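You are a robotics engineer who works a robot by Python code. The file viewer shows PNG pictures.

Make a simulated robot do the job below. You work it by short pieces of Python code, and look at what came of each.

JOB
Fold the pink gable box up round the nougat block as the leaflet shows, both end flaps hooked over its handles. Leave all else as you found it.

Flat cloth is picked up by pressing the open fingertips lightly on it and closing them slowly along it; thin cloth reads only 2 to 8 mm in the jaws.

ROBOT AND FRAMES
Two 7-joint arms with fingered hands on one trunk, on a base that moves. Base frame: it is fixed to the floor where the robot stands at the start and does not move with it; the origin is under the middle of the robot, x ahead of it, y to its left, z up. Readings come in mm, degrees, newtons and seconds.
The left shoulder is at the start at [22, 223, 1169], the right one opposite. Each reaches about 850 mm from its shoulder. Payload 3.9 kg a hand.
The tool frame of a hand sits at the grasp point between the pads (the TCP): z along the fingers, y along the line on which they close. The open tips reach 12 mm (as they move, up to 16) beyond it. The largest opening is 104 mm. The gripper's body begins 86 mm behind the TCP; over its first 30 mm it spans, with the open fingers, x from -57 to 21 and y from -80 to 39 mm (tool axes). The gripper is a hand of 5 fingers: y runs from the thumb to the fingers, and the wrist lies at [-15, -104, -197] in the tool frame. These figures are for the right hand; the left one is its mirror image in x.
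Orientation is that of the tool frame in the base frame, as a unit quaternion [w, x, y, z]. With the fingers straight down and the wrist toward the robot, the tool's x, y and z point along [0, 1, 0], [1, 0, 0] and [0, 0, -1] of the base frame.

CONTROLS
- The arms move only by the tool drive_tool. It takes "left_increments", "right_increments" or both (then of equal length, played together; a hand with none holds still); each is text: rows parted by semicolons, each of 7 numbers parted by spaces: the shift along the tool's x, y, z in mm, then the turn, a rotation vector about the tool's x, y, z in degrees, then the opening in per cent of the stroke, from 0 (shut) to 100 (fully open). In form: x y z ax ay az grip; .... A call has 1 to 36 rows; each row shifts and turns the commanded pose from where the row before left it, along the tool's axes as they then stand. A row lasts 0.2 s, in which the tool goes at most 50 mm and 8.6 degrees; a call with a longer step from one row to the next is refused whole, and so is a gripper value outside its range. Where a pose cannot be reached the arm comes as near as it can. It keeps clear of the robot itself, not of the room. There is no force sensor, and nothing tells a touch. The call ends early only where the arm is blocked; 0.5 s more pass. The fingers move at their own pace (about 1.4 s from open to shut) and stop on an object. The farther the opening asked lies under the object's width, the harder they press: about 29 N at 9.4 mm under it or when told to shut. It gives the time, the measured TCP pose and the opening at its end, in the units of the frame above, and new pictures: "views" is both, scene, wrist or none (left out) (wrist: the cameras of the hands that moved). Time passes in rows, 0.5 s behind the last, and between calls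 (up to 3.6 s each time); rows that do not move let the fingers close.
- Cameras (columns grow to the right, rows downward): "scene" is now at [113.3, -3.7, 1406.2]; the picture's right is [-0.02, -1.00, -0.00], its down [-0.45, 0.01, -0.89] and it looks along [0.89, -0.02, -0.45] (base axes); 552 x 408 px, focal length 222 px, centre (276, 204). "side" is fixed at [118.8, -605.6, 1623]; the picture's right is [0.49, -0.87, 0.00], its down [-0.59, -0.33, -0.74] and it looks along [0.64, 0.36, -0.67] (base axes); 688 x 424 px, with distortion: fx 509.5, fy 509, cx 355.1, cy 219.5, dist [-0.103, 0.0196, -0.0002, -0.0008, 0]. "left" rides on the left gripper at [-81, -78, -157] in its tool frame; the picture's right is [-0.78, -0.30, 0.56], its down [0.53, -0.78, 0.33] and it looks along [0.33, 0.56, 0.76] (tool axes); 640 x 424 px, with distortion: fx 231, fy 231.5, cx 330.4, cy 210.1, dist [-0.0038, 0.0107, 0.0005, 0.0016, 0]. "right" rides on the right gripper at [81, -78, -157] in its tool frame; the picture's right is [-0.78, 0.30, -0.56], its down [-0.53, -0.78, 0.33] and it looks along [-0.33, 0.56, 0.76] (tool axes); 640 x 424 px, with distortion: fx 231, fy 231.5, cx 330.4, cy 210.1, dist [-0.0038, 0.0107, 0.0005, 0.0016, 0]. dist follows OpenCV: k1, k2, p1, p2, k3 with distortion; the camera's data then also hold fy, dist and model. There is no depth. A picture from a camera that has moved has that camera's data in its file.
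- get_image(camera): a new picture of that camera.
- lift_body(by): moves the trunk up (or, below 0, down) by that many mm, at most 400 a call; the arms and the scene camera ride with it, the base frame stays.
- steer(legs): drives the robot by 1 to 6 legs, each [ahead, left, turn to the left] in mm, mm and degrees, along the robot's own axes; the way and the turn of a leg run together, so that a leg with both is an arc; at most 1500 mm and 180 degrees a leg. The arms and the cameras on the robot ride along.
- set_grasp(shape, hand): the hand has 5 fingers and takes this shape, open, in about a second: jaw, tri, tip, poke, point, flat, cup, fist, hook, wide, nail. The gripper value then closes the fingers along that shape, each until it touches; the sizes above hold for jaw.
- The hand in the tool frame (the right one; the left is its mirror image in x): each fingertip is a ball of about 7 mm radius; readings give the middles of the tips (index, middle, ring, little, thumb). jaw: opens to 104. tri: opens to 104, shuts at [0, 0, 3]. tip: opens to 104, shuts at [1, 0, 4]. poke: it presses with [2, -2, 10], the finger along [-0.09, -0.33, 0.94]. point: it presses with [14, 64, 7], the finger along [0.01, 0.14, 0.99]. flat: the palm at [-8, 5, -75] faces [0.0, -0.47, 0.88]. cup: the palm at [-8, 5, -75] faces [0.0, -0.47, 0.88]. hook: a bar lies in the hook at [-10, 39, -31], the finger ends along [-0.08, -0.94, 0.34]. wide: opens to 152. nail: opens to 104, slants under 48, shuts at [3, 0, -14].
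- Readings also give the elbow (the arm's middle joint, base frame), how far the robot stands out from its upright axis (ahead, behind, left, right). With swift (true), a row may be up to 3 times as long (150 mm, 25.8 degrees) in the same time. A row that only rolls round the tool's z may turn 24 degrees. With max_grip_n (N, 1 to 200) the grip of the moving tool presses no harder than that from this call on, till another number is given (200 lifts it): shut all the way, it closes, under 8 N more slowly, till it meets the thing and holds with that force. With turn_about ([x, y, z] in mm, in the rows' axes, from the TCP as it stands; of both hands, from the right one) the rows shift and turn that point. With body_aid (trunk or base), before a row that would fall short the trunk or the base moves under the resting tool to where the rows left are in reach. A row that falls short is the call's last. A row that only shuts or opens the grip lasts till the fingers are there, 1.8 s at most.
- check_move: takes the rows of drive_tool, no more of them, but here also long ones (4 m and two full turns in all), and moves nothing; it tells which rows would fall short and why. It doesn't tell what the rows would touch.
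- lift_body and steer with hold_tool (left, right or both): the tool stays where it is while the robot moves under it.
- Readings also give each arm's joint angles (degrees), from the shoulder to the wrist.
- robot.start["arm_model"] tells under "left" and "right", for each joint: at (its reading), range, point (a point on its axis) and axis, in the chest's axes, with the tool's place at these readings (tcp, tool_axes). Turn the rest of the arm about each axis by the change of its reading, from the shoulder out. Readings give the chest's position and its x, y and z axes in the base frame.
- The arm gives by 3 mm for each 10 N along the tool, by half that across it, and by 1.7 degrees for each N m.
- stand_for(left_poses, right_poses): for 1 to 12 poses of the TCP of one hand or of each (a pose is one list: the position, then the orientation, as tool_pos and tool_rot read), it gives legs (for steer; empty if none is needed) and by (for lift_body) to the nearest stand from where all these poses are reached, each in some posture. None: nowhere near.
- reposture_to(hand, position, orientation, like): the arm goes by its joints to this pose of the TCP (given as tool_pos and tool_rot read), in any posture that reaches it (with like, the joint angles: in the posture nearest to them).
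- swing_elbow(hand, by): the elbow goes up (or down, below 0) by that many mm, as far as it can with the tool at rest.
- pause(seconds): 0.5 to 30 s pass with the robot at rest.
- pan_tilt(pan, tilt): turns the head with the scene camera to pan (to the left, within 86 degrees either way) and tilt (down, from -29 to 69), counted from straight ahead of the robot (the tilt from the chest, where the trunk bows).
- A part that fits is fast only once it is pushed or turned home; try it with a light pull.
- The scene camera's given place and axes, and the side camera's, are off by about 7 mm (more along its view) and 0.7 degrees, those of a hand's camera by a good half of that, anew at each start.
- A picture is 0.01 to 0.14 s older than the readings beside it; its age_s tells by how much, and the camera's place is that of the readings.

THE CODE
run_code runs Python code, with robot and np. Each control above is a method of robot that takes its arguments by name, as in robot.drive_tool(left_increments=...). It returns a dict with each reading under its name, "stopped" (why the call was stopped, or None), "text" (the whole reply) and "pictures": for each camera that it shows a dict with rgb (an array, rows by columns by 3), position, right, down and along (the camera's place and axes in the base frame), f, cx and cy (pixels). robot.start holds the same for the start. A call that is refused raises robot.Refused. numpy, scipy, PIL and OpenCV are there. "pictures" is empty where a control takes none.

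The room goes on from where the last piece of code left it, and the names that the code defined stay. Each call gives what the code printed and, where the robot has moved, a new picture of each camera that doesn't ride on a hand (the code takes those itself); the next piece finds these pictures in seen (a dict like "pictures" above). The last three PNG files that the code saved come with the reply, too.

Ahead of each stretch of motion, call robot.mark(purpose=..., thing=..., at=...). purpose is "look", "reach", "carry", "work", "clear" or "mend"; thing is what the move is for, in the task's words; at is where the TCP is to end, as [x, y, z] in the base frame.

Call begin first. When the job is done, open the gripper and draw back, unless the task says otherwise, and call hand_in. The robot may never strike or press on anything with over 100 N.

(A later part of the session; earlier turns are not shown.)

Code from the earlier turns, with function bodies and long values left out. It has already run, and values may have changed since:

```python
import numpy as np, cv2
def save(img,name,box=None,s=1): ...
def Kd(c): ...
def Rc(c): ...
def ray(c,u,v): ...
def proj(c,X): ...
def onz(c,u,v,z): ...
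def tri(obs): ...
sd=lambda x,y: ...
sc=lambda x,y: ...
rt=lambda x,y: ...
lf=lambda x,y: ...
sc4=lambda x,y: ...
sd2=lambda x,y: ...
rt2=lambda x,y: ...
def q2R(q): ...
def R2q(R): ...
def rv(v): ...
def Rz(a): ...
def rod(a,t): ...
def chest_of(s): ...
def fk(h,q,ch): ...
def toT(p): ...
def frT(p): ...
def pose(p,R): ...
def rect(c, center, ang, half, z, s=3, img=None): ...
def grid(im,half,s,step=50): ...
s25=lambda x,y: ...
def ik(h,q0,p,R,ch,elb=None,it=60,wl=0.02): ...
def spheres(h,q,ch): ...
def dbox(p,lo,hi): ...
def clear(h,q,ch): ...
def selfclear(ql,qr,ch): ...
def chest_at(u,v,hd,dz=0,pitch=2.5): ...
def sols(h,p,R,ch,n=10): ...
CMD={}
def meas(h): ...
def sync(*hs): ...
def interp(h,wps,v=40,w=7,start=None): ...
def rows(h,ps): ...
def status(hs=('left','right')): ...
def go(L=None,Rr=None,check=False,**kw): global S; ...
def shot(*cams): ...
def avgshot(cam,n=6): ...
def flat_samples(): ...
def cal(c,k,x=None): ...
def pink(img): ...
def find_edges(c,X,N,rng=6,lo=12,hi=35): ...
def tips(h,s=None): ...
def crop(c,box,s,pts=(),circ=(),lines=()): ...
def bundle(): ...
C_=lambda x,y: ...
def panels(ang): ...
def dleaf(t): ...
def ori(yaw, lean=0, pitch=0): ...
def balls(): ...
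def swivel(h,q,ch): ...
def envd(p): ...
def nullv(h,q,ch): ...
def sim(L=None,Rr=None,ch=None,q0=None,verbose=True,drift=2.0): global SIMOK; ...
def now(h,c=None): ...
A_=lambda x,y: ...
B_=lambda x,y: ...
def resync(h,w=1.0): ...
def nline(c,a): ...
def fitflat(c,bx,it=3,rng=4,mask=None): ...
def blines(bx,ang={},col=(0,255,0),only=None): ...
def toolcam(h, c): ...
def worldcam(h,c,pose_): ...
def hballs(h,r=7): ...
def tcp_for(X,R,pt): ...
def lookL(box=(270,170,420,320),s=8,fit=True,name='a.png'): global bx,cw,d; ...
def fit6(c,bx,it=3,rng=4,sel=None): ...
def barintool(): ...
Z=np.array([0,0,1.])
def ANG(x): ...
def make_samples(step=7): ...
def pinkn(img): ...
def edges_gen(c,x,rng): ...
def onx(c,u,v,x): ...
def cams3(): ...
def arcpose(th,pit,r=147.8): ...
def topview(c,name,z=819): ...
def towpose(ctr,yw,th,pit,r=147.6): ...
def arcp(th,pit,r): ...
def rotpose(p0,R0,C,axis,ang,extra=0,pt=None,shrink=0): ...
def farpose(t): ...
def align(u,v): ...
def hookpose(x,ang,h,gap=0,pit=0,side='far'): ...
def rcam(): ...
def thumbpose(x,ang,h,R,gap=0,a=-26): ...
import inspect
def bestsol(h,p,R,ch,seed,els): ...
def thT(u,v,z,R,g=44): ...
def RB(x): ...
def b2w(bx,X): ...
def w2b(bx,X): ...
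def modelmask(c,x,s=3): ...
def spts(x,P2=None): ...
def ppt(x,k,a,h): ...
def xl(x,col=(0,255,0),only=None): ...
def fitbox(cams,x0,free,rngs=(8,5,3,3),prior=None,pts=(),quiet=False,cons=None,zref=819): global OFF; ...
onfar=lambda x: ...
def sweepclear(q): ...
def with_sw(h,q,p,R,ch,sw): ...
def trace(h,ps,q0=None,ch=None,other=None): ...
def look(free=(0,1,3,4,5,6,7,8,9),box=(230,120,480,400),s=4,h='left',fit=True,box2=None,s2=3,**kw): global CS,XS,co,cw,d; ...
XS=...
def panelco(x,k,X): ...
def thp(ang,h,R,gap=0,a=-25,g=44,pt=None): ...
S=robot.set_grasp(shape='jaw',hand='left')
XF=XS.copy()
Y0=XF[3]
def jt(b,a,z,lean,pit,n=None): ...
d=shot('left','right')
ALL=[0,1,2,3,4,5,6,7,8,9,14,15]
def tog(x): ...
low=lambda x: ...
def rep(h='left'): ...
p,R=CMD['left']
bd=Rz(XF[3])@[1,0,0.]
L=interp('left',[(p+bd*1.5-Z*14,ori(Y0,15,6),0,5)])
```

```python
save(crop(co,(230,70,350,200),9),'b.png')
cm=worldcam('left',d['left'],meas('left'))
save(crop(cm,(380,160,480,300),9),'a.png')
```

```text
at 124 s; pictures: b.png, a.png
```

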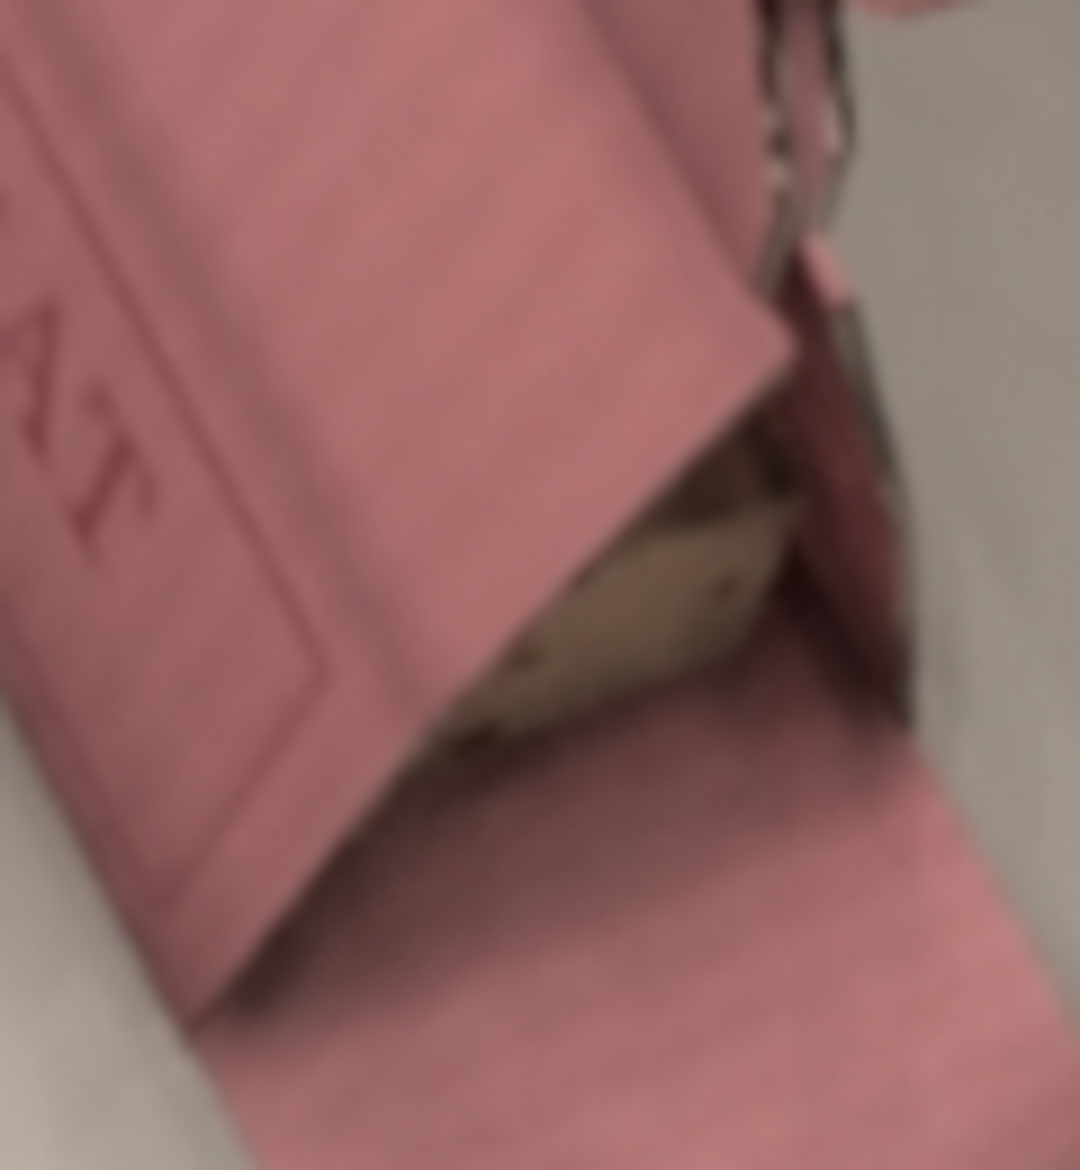

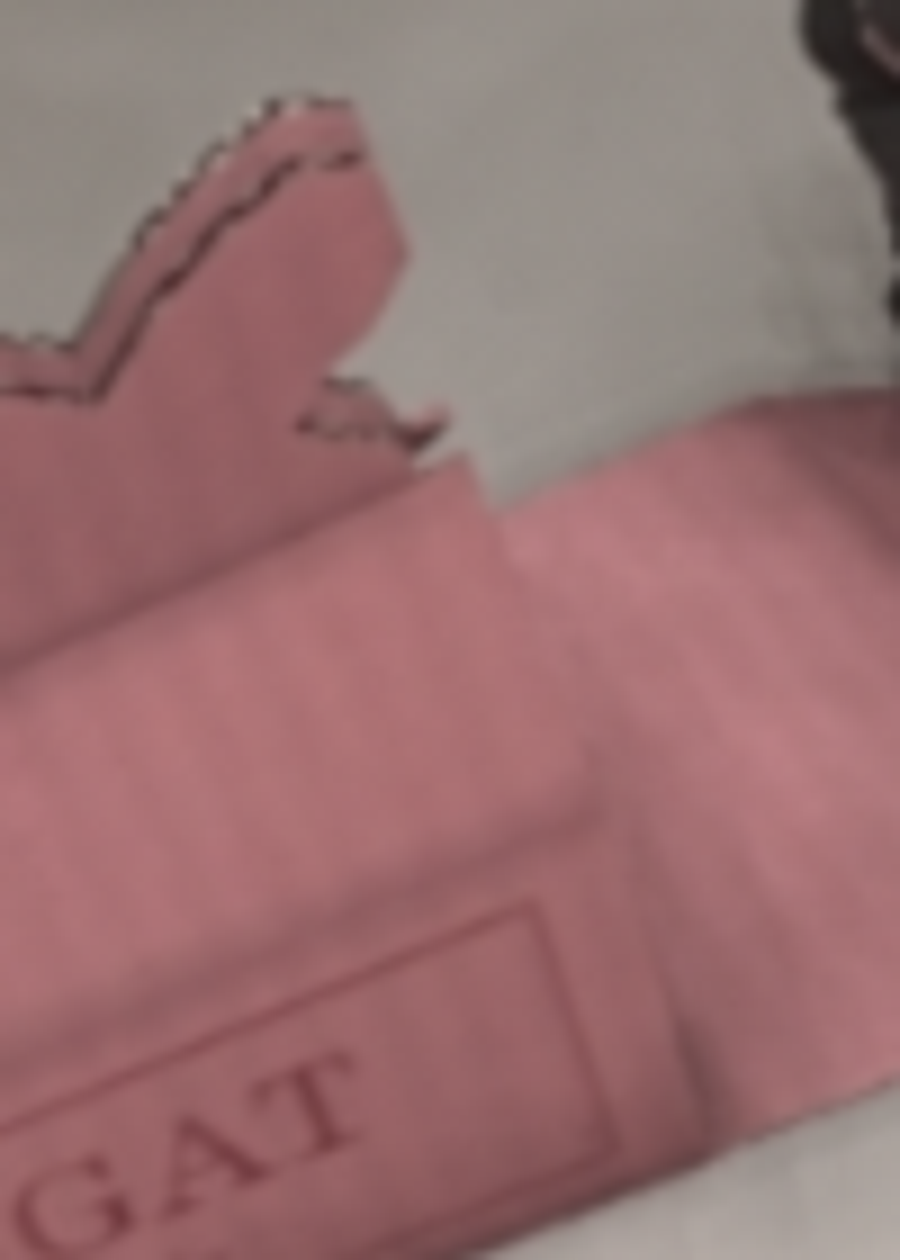

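```python
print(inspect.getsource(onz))
def ray_(c,u):
    X=onz(c,np.array(u,float),700);X=np.array(X).reshape(-1)[:3];w=X-c['position'];return w/np.linalg.norm(w)
XQ=XS.copy();XQ[2]=819;XQ[14:]=0
cm=worldcam('left',d['left'],meas('left'));XQ[4:10]=(112,126,100,110,120,80)
XQ=fitbox([cm,cal(d['scene'],'scene'),co],XQ,[0,1,3,4,5,6,7,8,9],rngs=(6,4,3),cons=tog)
c2=dict(co,position=co['position']-OFF[2])
P_=[]
for u in [(190,1035),(445,722),(797,350),(845,300),(900,505),(915,735)]:
    u=np.array(u)/9+[230,70];w=ray_(c2,u)@RB(XQ);o=w2b(XQ,c2['position']);t=(-74.3-o[1])/w[1];P_.append((o+t*w)[[0,2]]);print(P_[-1])
for i,j in [(0,1),(1,2),(5,4),(4,3)]:
    v=P_[j]-P_[i];print(np.linalg.norm(v).round(1),np.degrees(np.arctan2(abs(v[0]),v[1])).round(1))
save(crop(c2,(120,0,440,320),4,lines=xl(XQ)),'b.png')
```

```text
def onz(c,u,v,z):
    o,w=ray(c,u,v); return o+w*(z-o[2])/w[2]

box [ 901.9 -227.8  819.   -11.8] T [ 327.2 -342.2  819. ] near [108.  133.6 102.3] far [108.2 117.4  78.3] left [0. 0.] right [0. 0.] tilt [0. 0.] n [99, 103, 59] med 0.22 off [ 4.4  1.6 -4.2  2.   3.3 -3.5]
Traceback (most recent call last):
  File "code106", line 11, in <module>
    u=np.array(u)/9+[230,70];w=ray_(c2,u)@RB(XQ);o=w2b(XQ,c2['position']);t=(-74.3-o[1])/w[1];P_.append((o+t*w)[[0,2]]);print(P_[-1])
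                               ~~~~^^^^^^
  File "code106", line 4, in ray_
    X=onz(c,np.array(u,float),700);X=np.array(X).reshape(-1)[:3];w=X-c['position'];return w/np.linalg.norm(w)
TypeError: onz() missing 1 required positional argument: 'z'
at 124 s; pictures: none, as the robot has not moved
```

```python
def prof(c,x,us,a):
    P_=[]
    for u in us:
        o,w=ray(c,*u);w=w@RB(x);o=w2b(x,o);t=(a-o[1])/w[1];P_.append((o+t*w)[[0,2]])
    return np.array(P_)
P_=prof(c2,XQ,np.array([(190,1035),(445,722),(797,350),(845,300),(900,505),(915,735)])/9+[230,70],-74.3);print(P_)
for i,j in [(0,1),(1,2),(5,4),(4,3)]:
    v=P_[j]-P_[i];print(np.linalg.norm(v).round(1),np.degrees(np.arctan2(abs(v[0]),v[1])).round(1))
save(crop(c2,(120,0,440,320),4,lines=xl(XQ)),'b.png')
```

```text
[[-39.8  -5.9]
 [-16.1  44. ]
 [  6.5  81. ]
 [  9.   85. ]
 [ 23.8  52.3]
 [ 45.1  -7.2]]
55.2 25.4
43.3 31.5
63.2 19.7
35.9 24.4
at 124 s; pictures: b.png
```

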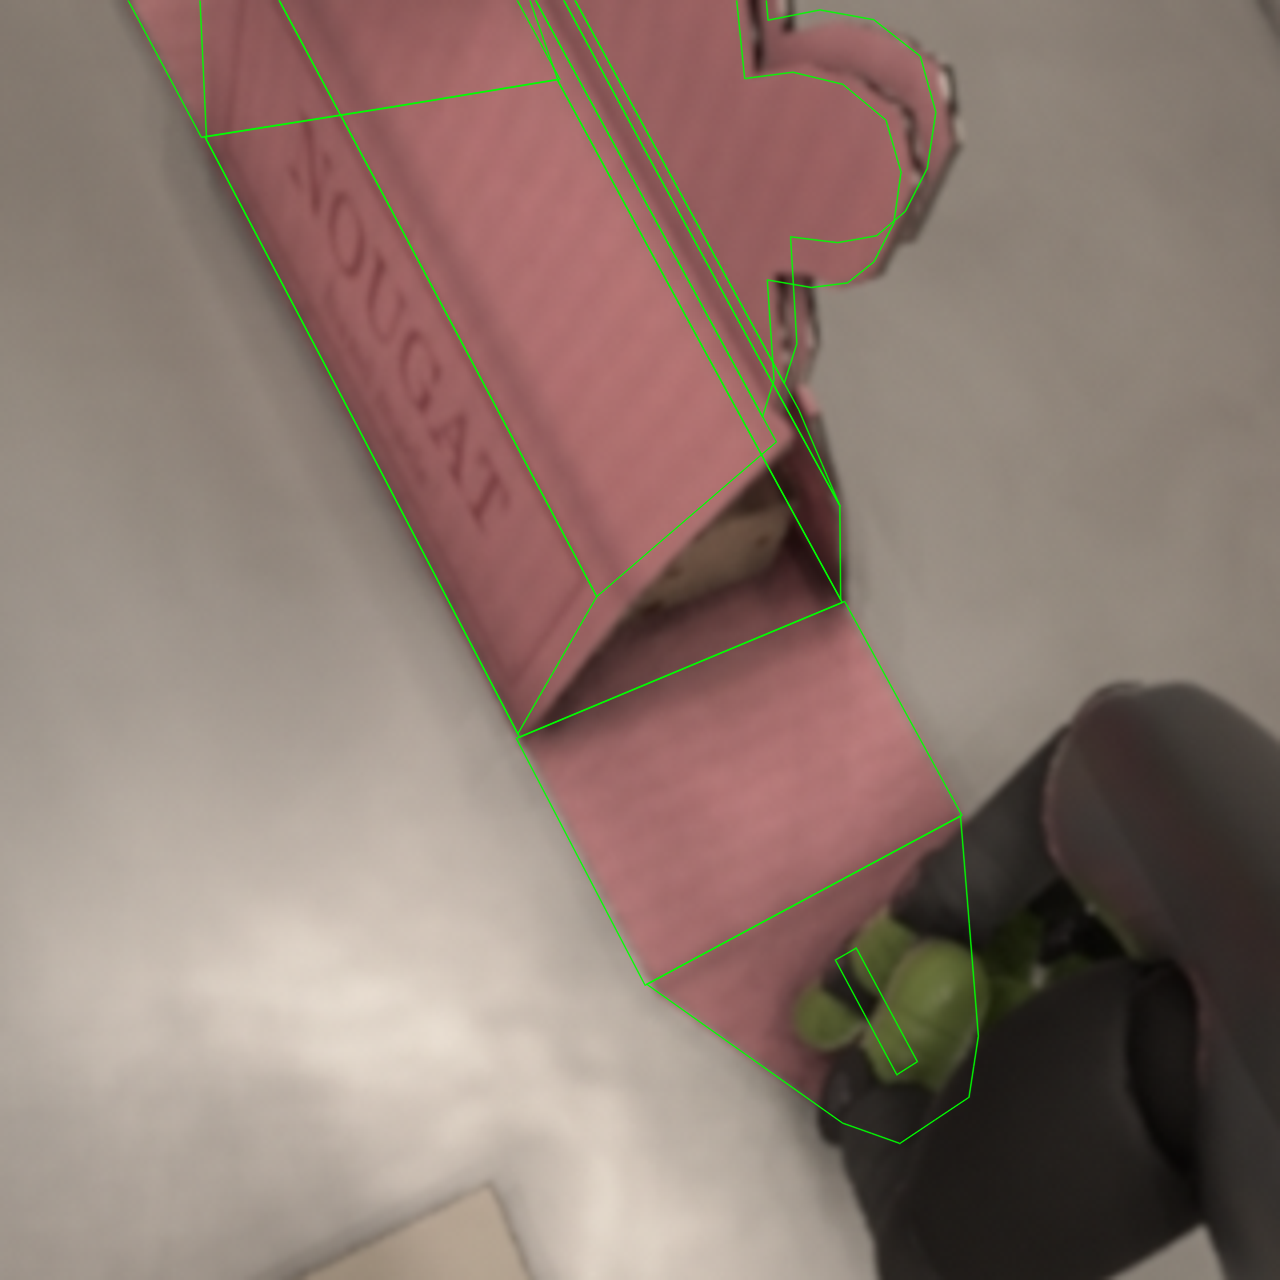

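```python
p,R=CMD['left'];bd=Rz(XQ[3])@[1,0,0.];ad=Rz(XQ[3])@[0,1.,0]
go(interp('left',[(p-bd*5-Z*2,R,0,3)]));print(S['left_fingertips'])
d=shot('left','right')
save(np.concatenate([d['left']['rgb'][100:380,200:560],d['right']['rgb'][0:280,100:460]],0),'a.png',None,3)
```

```text
t 125.4 stopped None chest [388.1, -273.3, 1247.7] base [414.1, -282.9, -11.9]
left T [ 330.8 -329.8  917.8] err [ 2.7  0.4 11.9] rerr [-0.4 -0.8 -0.3] open 8.2 q [13.0, 23.2, -16.0, 116.3, 22.0, -74.2, 30.8] elbT [ -38.4 -143.8  956.2] (89, 'upper', 'table')
[[-2.1, 8.4, 3.2], [10.5, 8.5, 1.2], [27.6, 8.2, 0.5], [44.0, 9.4, -11.9], [0.1, -3.4, -0.5]]
at 125 s; pictures: scene, side, a.png
```

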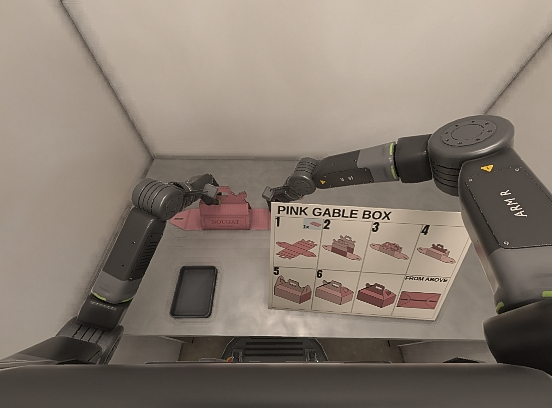

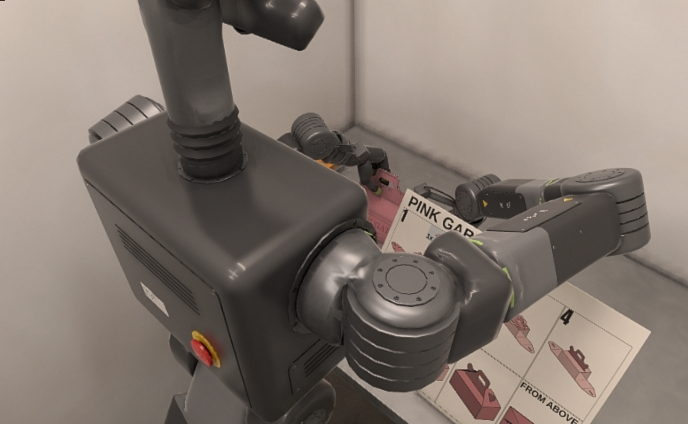

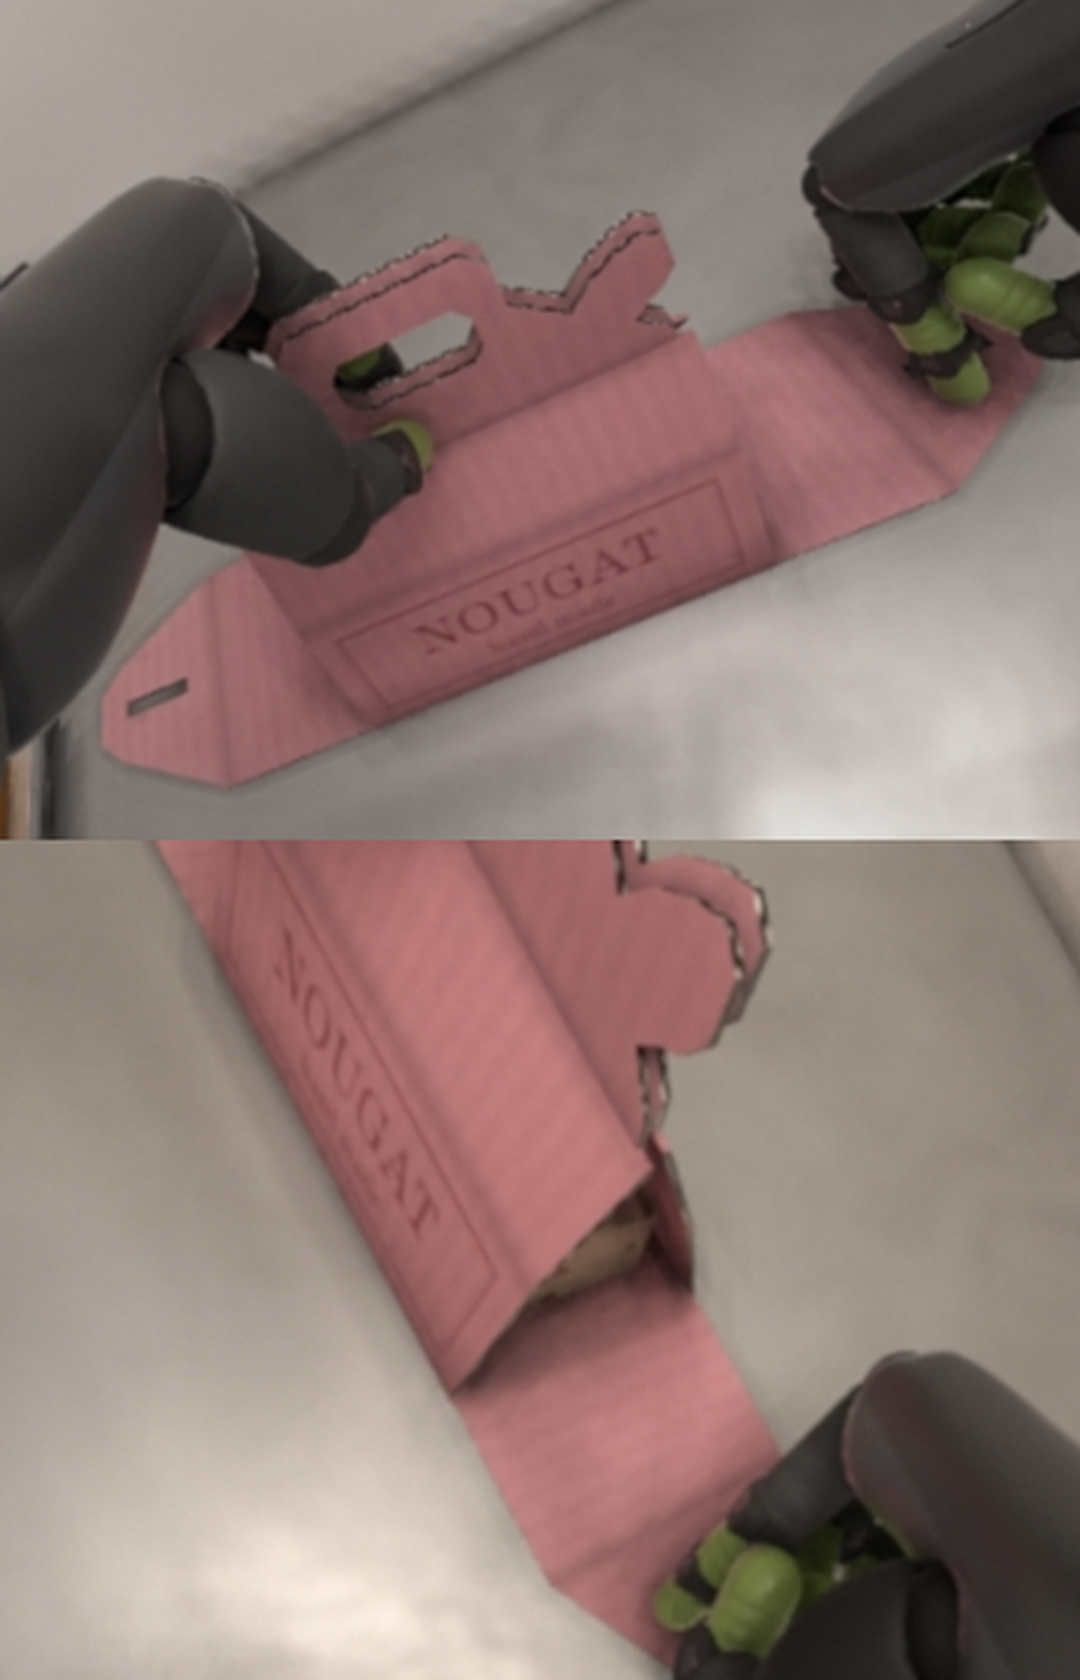

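```python
def two():
    global d
    d=shot('left','right')
    save(np.concatenate([d['left']['rgb'][100:380,200:560],d['right']['rgb'][0:280,100:460]],0),'a.png',None,3)
p,R=CMD['left']
go(interp('left',[(p-bd*2-Z*4,R,0,3)]));print(S['left_fingertips']);two()
```

```text
t 126.5 stopped None chest [388.0, -271.3, 1248.9] base [414.0, -282.8, -11.9]
left T [ 330.  -325.6  915.4] err [ 4.7  4.3 13.5] rerr [-0.3 -1.   0.2] open 6.9 q [12.4, 23.4, -15.8, 116.5, 21.5, -73.9, 30.9] elbT [ -41.4 -146.8  955.4] (90, 'upper', 'table')
[[-14.3, 9.2, 4.0], [9.3, 8.7, 2.9], [26.6, 8.8, 0.0], [40.2, 9.6, -12.2], [-4.0, -2.3, -1.6]]
at 127 s; pictures: scene, side, a.png
```

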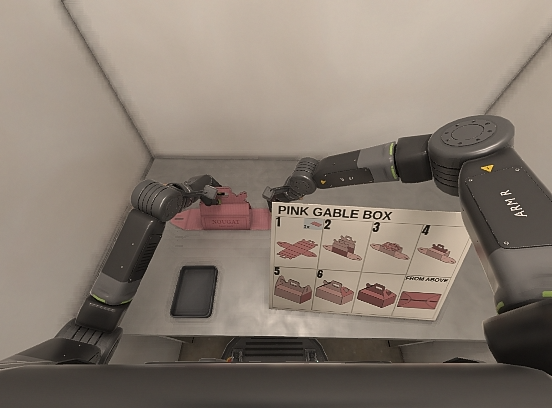

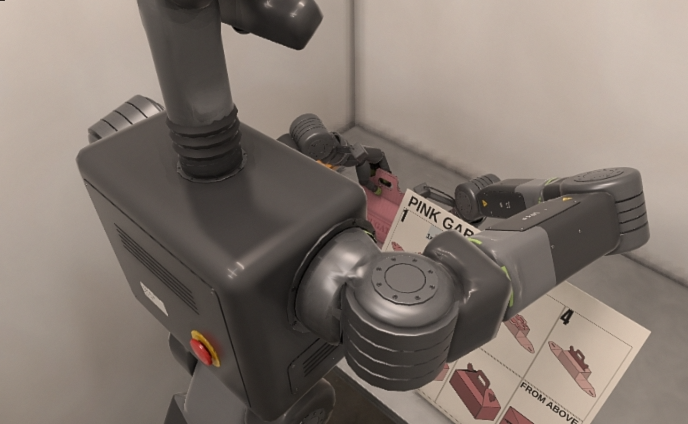

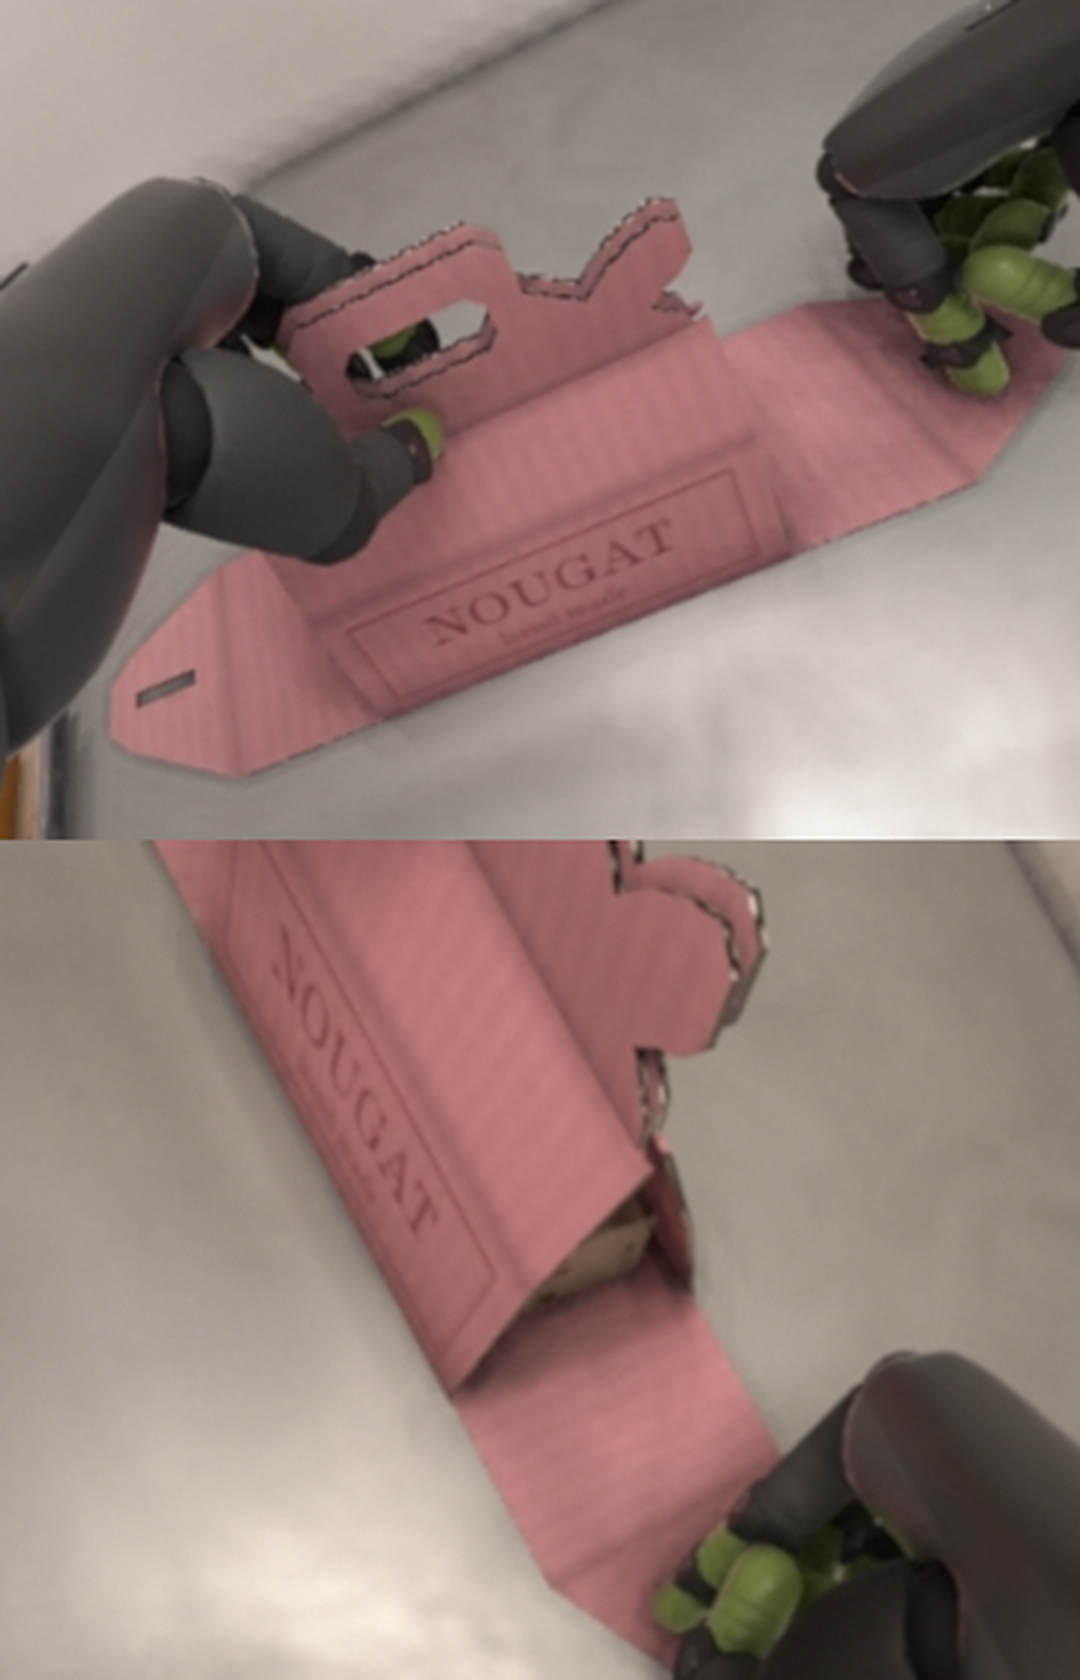

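```python
p,R=CMD['left'];pm,Rm=meas('left');err=pm-p
root=b2w(XQ,[4,12,84]);print('tcp above root',(pm-root)@Rz(XQ[3]))
p1=p+Z*3.5+bd*3;C=root-(pm-p1)
L=[(p1,R,0)]
for k in range(1,6):
    Q=rv(ad*6*k);Qp=rv(ad*4*k)
    L.append((C+Qp@(p1-C),Q@R,0))
print(np.round(L[-1][1][:,2]@Rz(XQ[3]),2),(L[-1][0]-p)@Rz(XQ[3]))
sim(L,drift=0);go(L,check=True)
```

```text
tcp above root [-1.1  4.6 12.4]
[-0.4 -0.3 -0.9] [ 7.3 -0.   3.1]
 sim left min clear (88, 'upper', 'table') row 0 ikerr 0 q [  32.2   18.   -18.9   93.6   34.4 -100.6   31.6] sw 26 elbT [  54.7 -172.5  992.6]
 sim self (73, 'cam', 'cam', 0)
every row is in reach
left fingertips at the last pose, as now bent (base frame): [[915.0, -233.0, 902.0], [918.0, -210.0, 897.0], [921.0, -193.0, 896.0], [928.0, -178.0, 903.0], [908.0, -221.0, 909.0]]
at 127 s; pictures: scene, side
```

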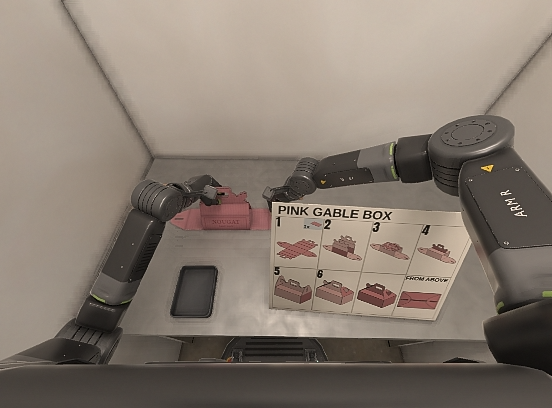

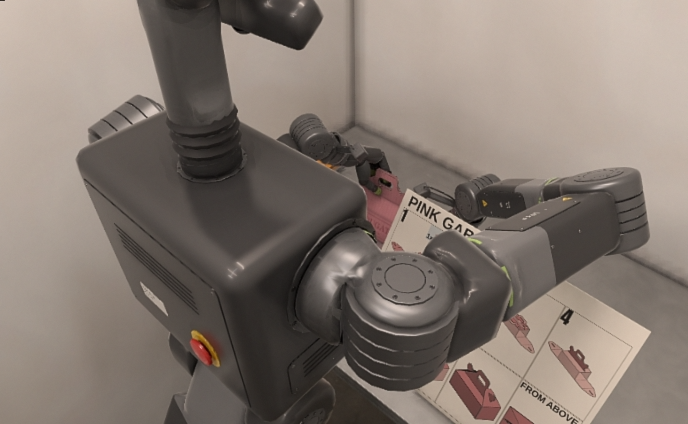

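```python
go(L);print(S['left_fingertips']);two()
```

```text
t 128.2 stopped None chest [387.8, -272.3, 1248.9] base [414.0, -282.9, -11.9]
left T [ 336.2 -327.   916.6] err [ 3.4  3.1 11.5] rerr [-0.  -1.  -0.4] open 6.8 q [32.8, 18.9, -18.3, 95.0, 35.2, -101.6, 31.4] elbT [  58.4 -173.   993.8] (111, 'upper', 'tray')
[[-9.5, 7.0, 3.2], [9.3, 8.7, 2.9], [27.8, 10.0, 0.1], [42.5, 8.5, -12.4], [-3.3, -6.4, -0.3]]
at 128 s; pictures: scene, side, a.png
```

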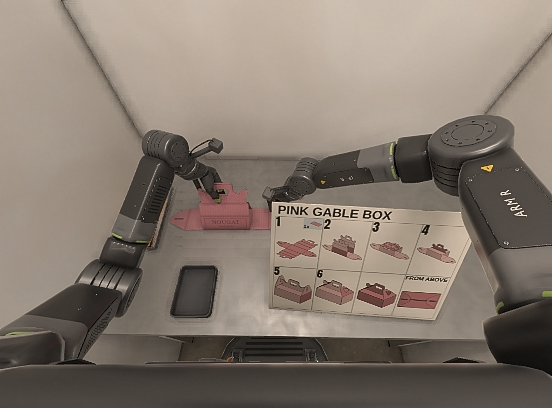

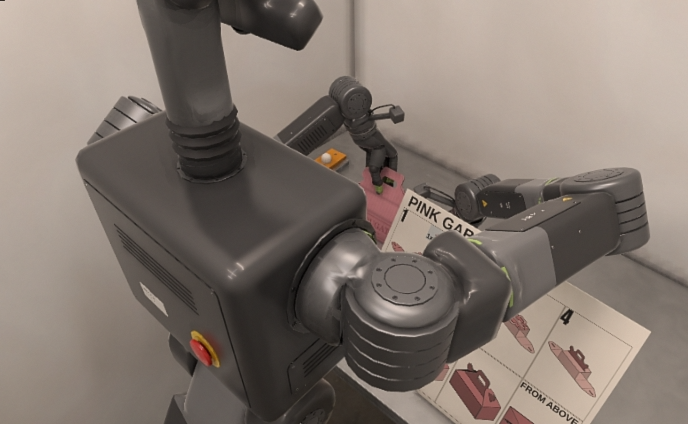

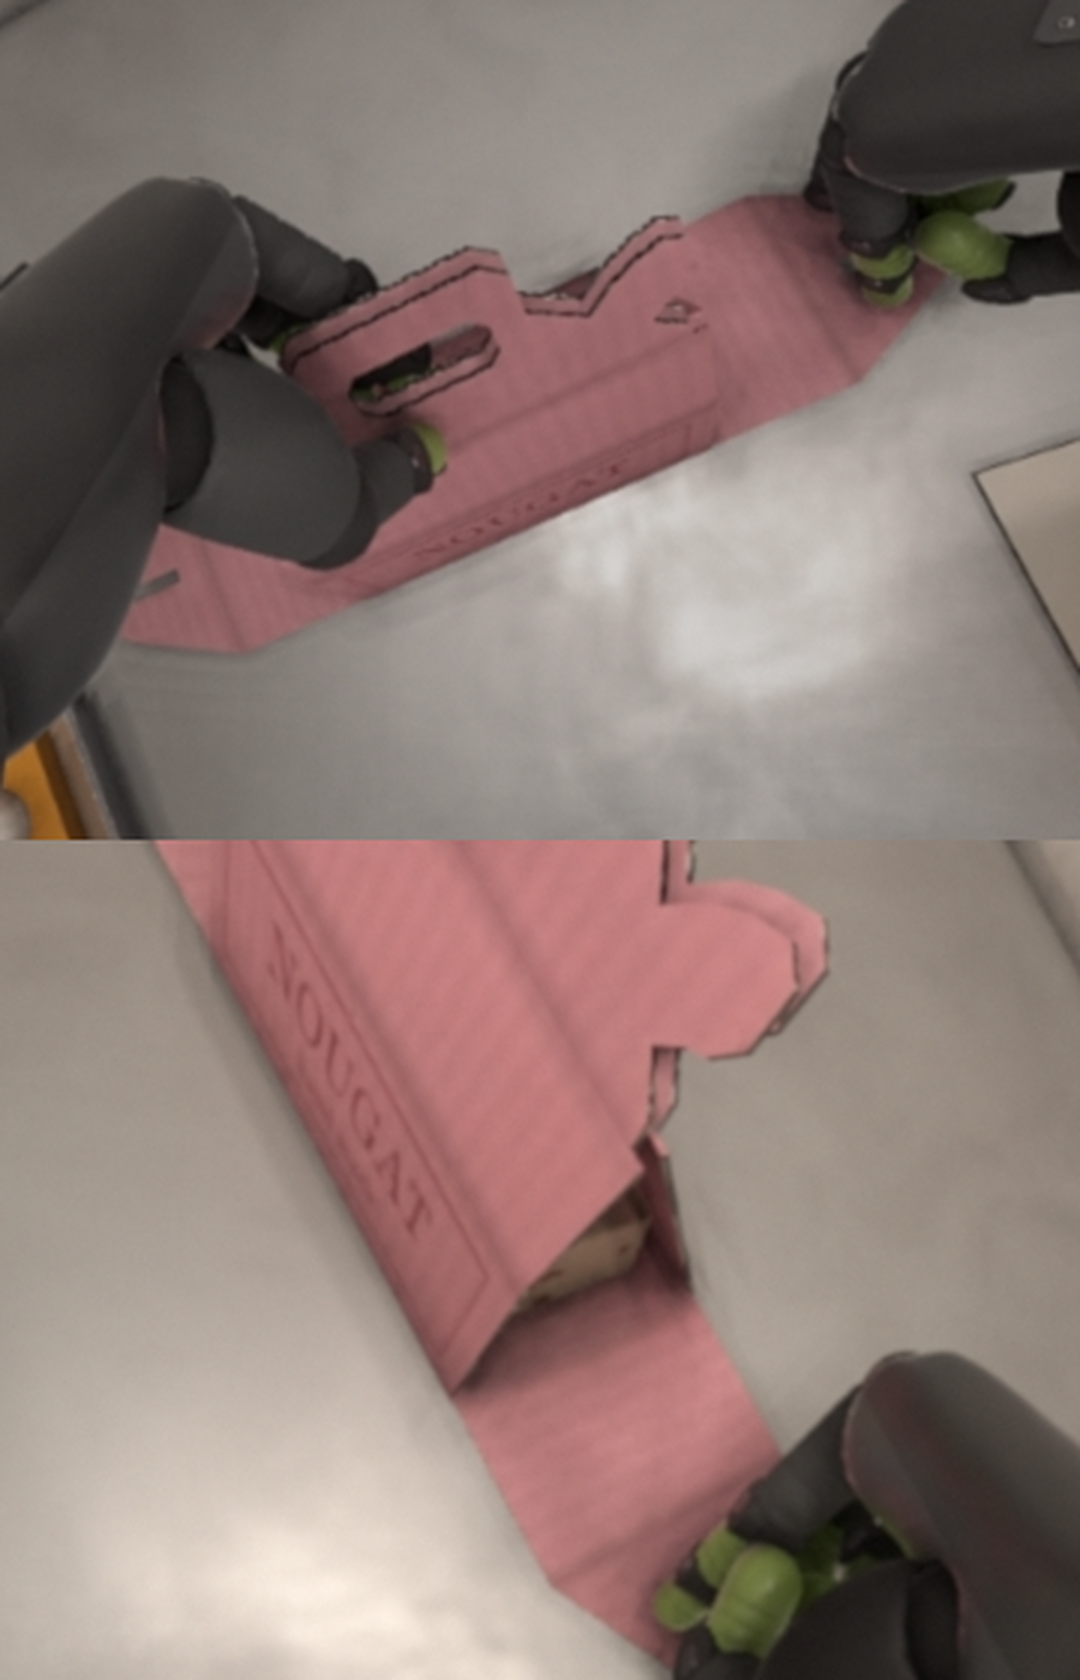

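```python
p,R=CMD['left']
L=interp('left',[(p-bd*2+Z*3.5,R,0,1),(p-bd*11+Z*0,R,0,5)])
go(L);print(S['left_fingertips']);two()
```

```text
t 129.7 stopped None chest [389.7, -272.1, 1249.1] base [414.0, -282.9, -11.9]
left T [ 327.3 -328.9  916.5] err [ 5.1  0.9 11.4] rerr [-0.3 -1.   0.2] open 7.1 q [31.3, 19.3, -17.9, 97.5, 35.2, -102.0, 32.4] elbT [  51.5 -168.6  994.2] (109, 'upper', 'tray')
[[-10.6, 7.5, 3.6], [9.9, 8.6, 2.2], [27.6, 9.5, -0.5], [42.5, 8.5, -12.4], [-3.0, -4.9, 0.5]]
at 130 s; pictures: scene, side, a.png
```

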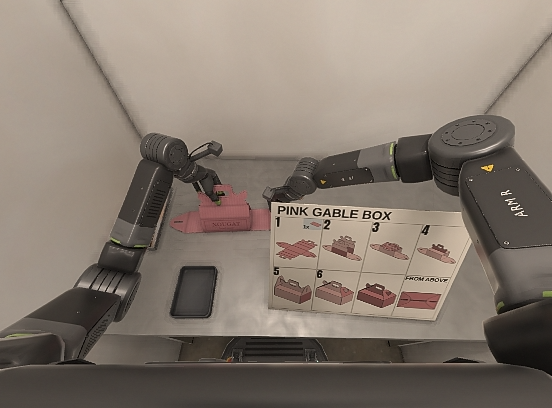

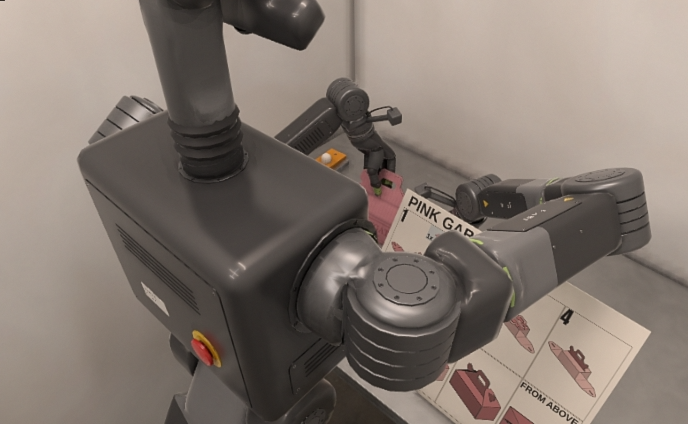

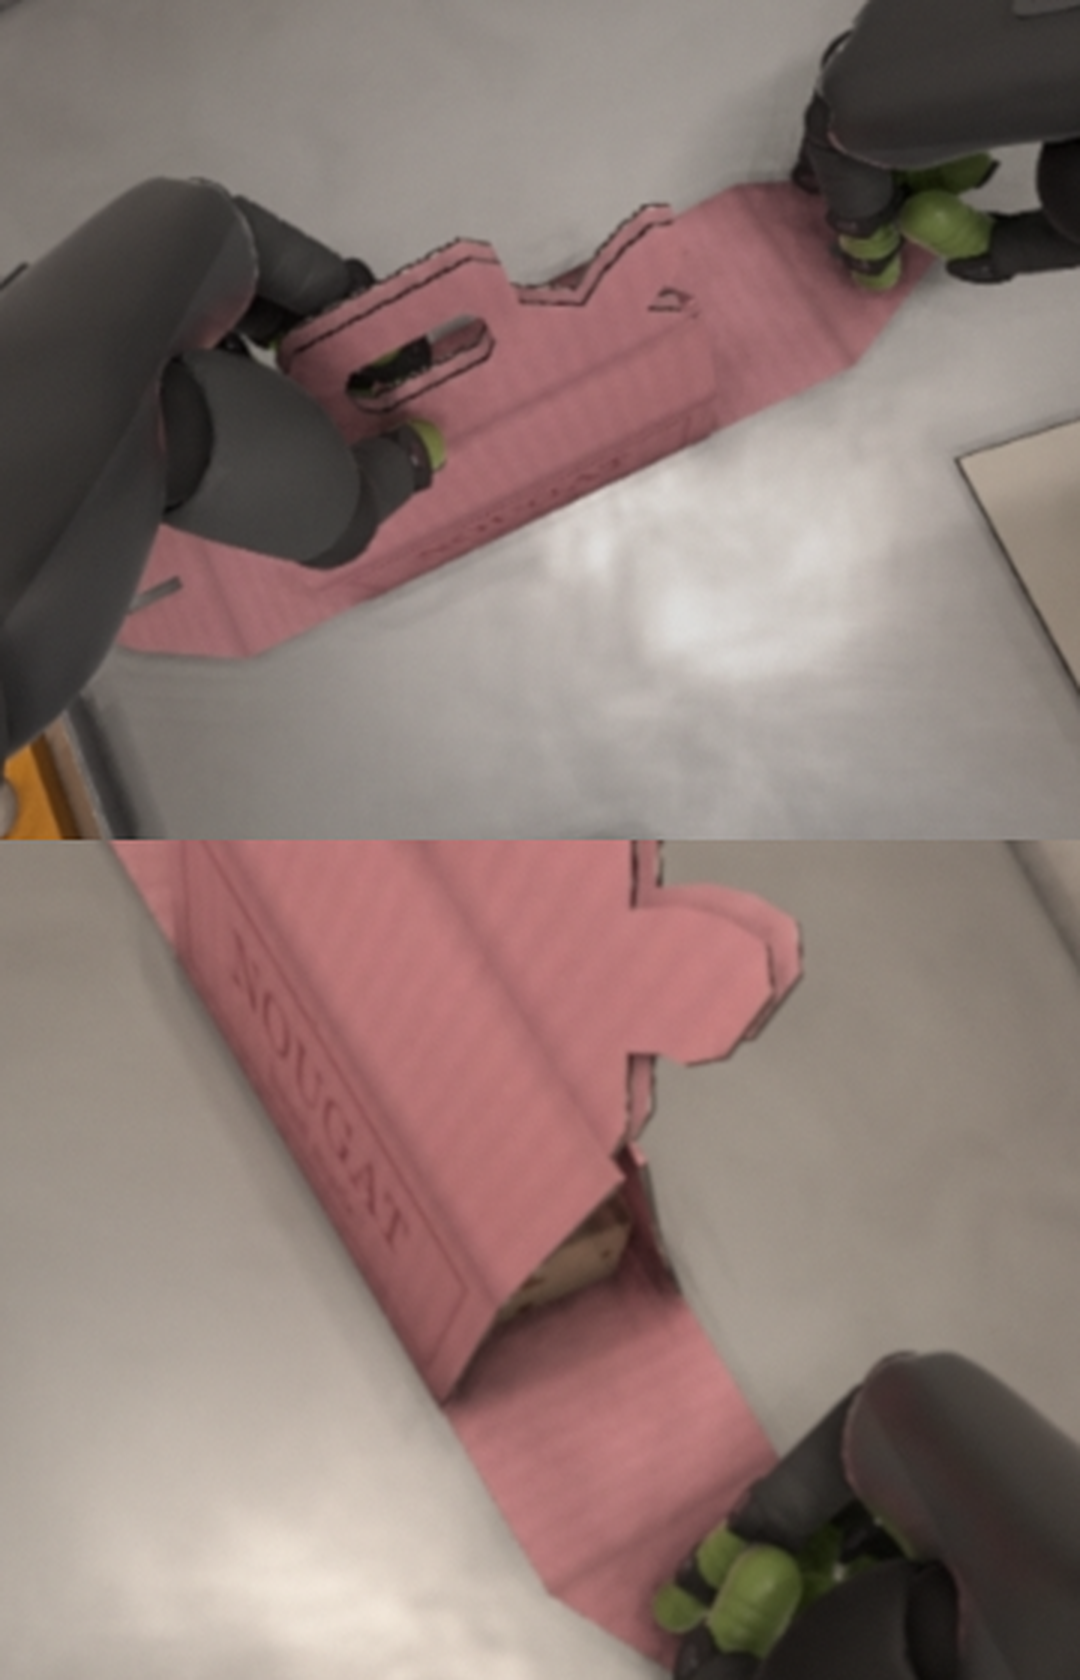

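```python
d=shot();d['left']=avgshot('left',3);d['right']=avgshot('right',4)
cm=worldcam('left',d['left'],meas('left'));co=worldcam('right',d['right'],meas('right'))
XQ[4:10]=(106,130,118,115,113,62);XQ[3]+=3;XQ[:2]-=bd[:2]*7
XQ=fitbox([cm,cal(d['scene'],'scene'),co],XQ,[0,1,3,4,5,6,7,8,9],rngs=(10,6,4,3),cons=tog)
c2=dict(co,position=co['position']-OFF[2])
save(crop(co,(220,70,340,200),9),'a.png')
save(crop(c2,(120,0,440,320),4,lines=xl(XQ)),'b.png')
print([np.round(panelco(XQ,'nearhandle',meas('left')[0]+meas('left')[1]@np.array(t)),1) for t in S['left_fingertips']])
```

```text
left noise 5.342397122616018
right noise 1.1385753841058468
box [ 894.6 -228.2  819.    -9.4] T [ 320.2 -344.2  819. ] near [116.3 120.1 126.8] far [115.1 110.2  55.4] left [0. 0.] right [0. 0.] tilt [0. 0.] n [81, 145, 61] med 0.23 off [ 5.1  0.5 -4.1  5.   1.7 -0.2]
[array([ 3.5, 14.8,  2.4]), array([23.7, 11.6,  5. ]), array([41.4, 10.3,  6.9]), array([58.8, 17.8,  4.7]), array([12.1, 13. , -9.6])]
at 130 s; pictures: a.png, b.png
```

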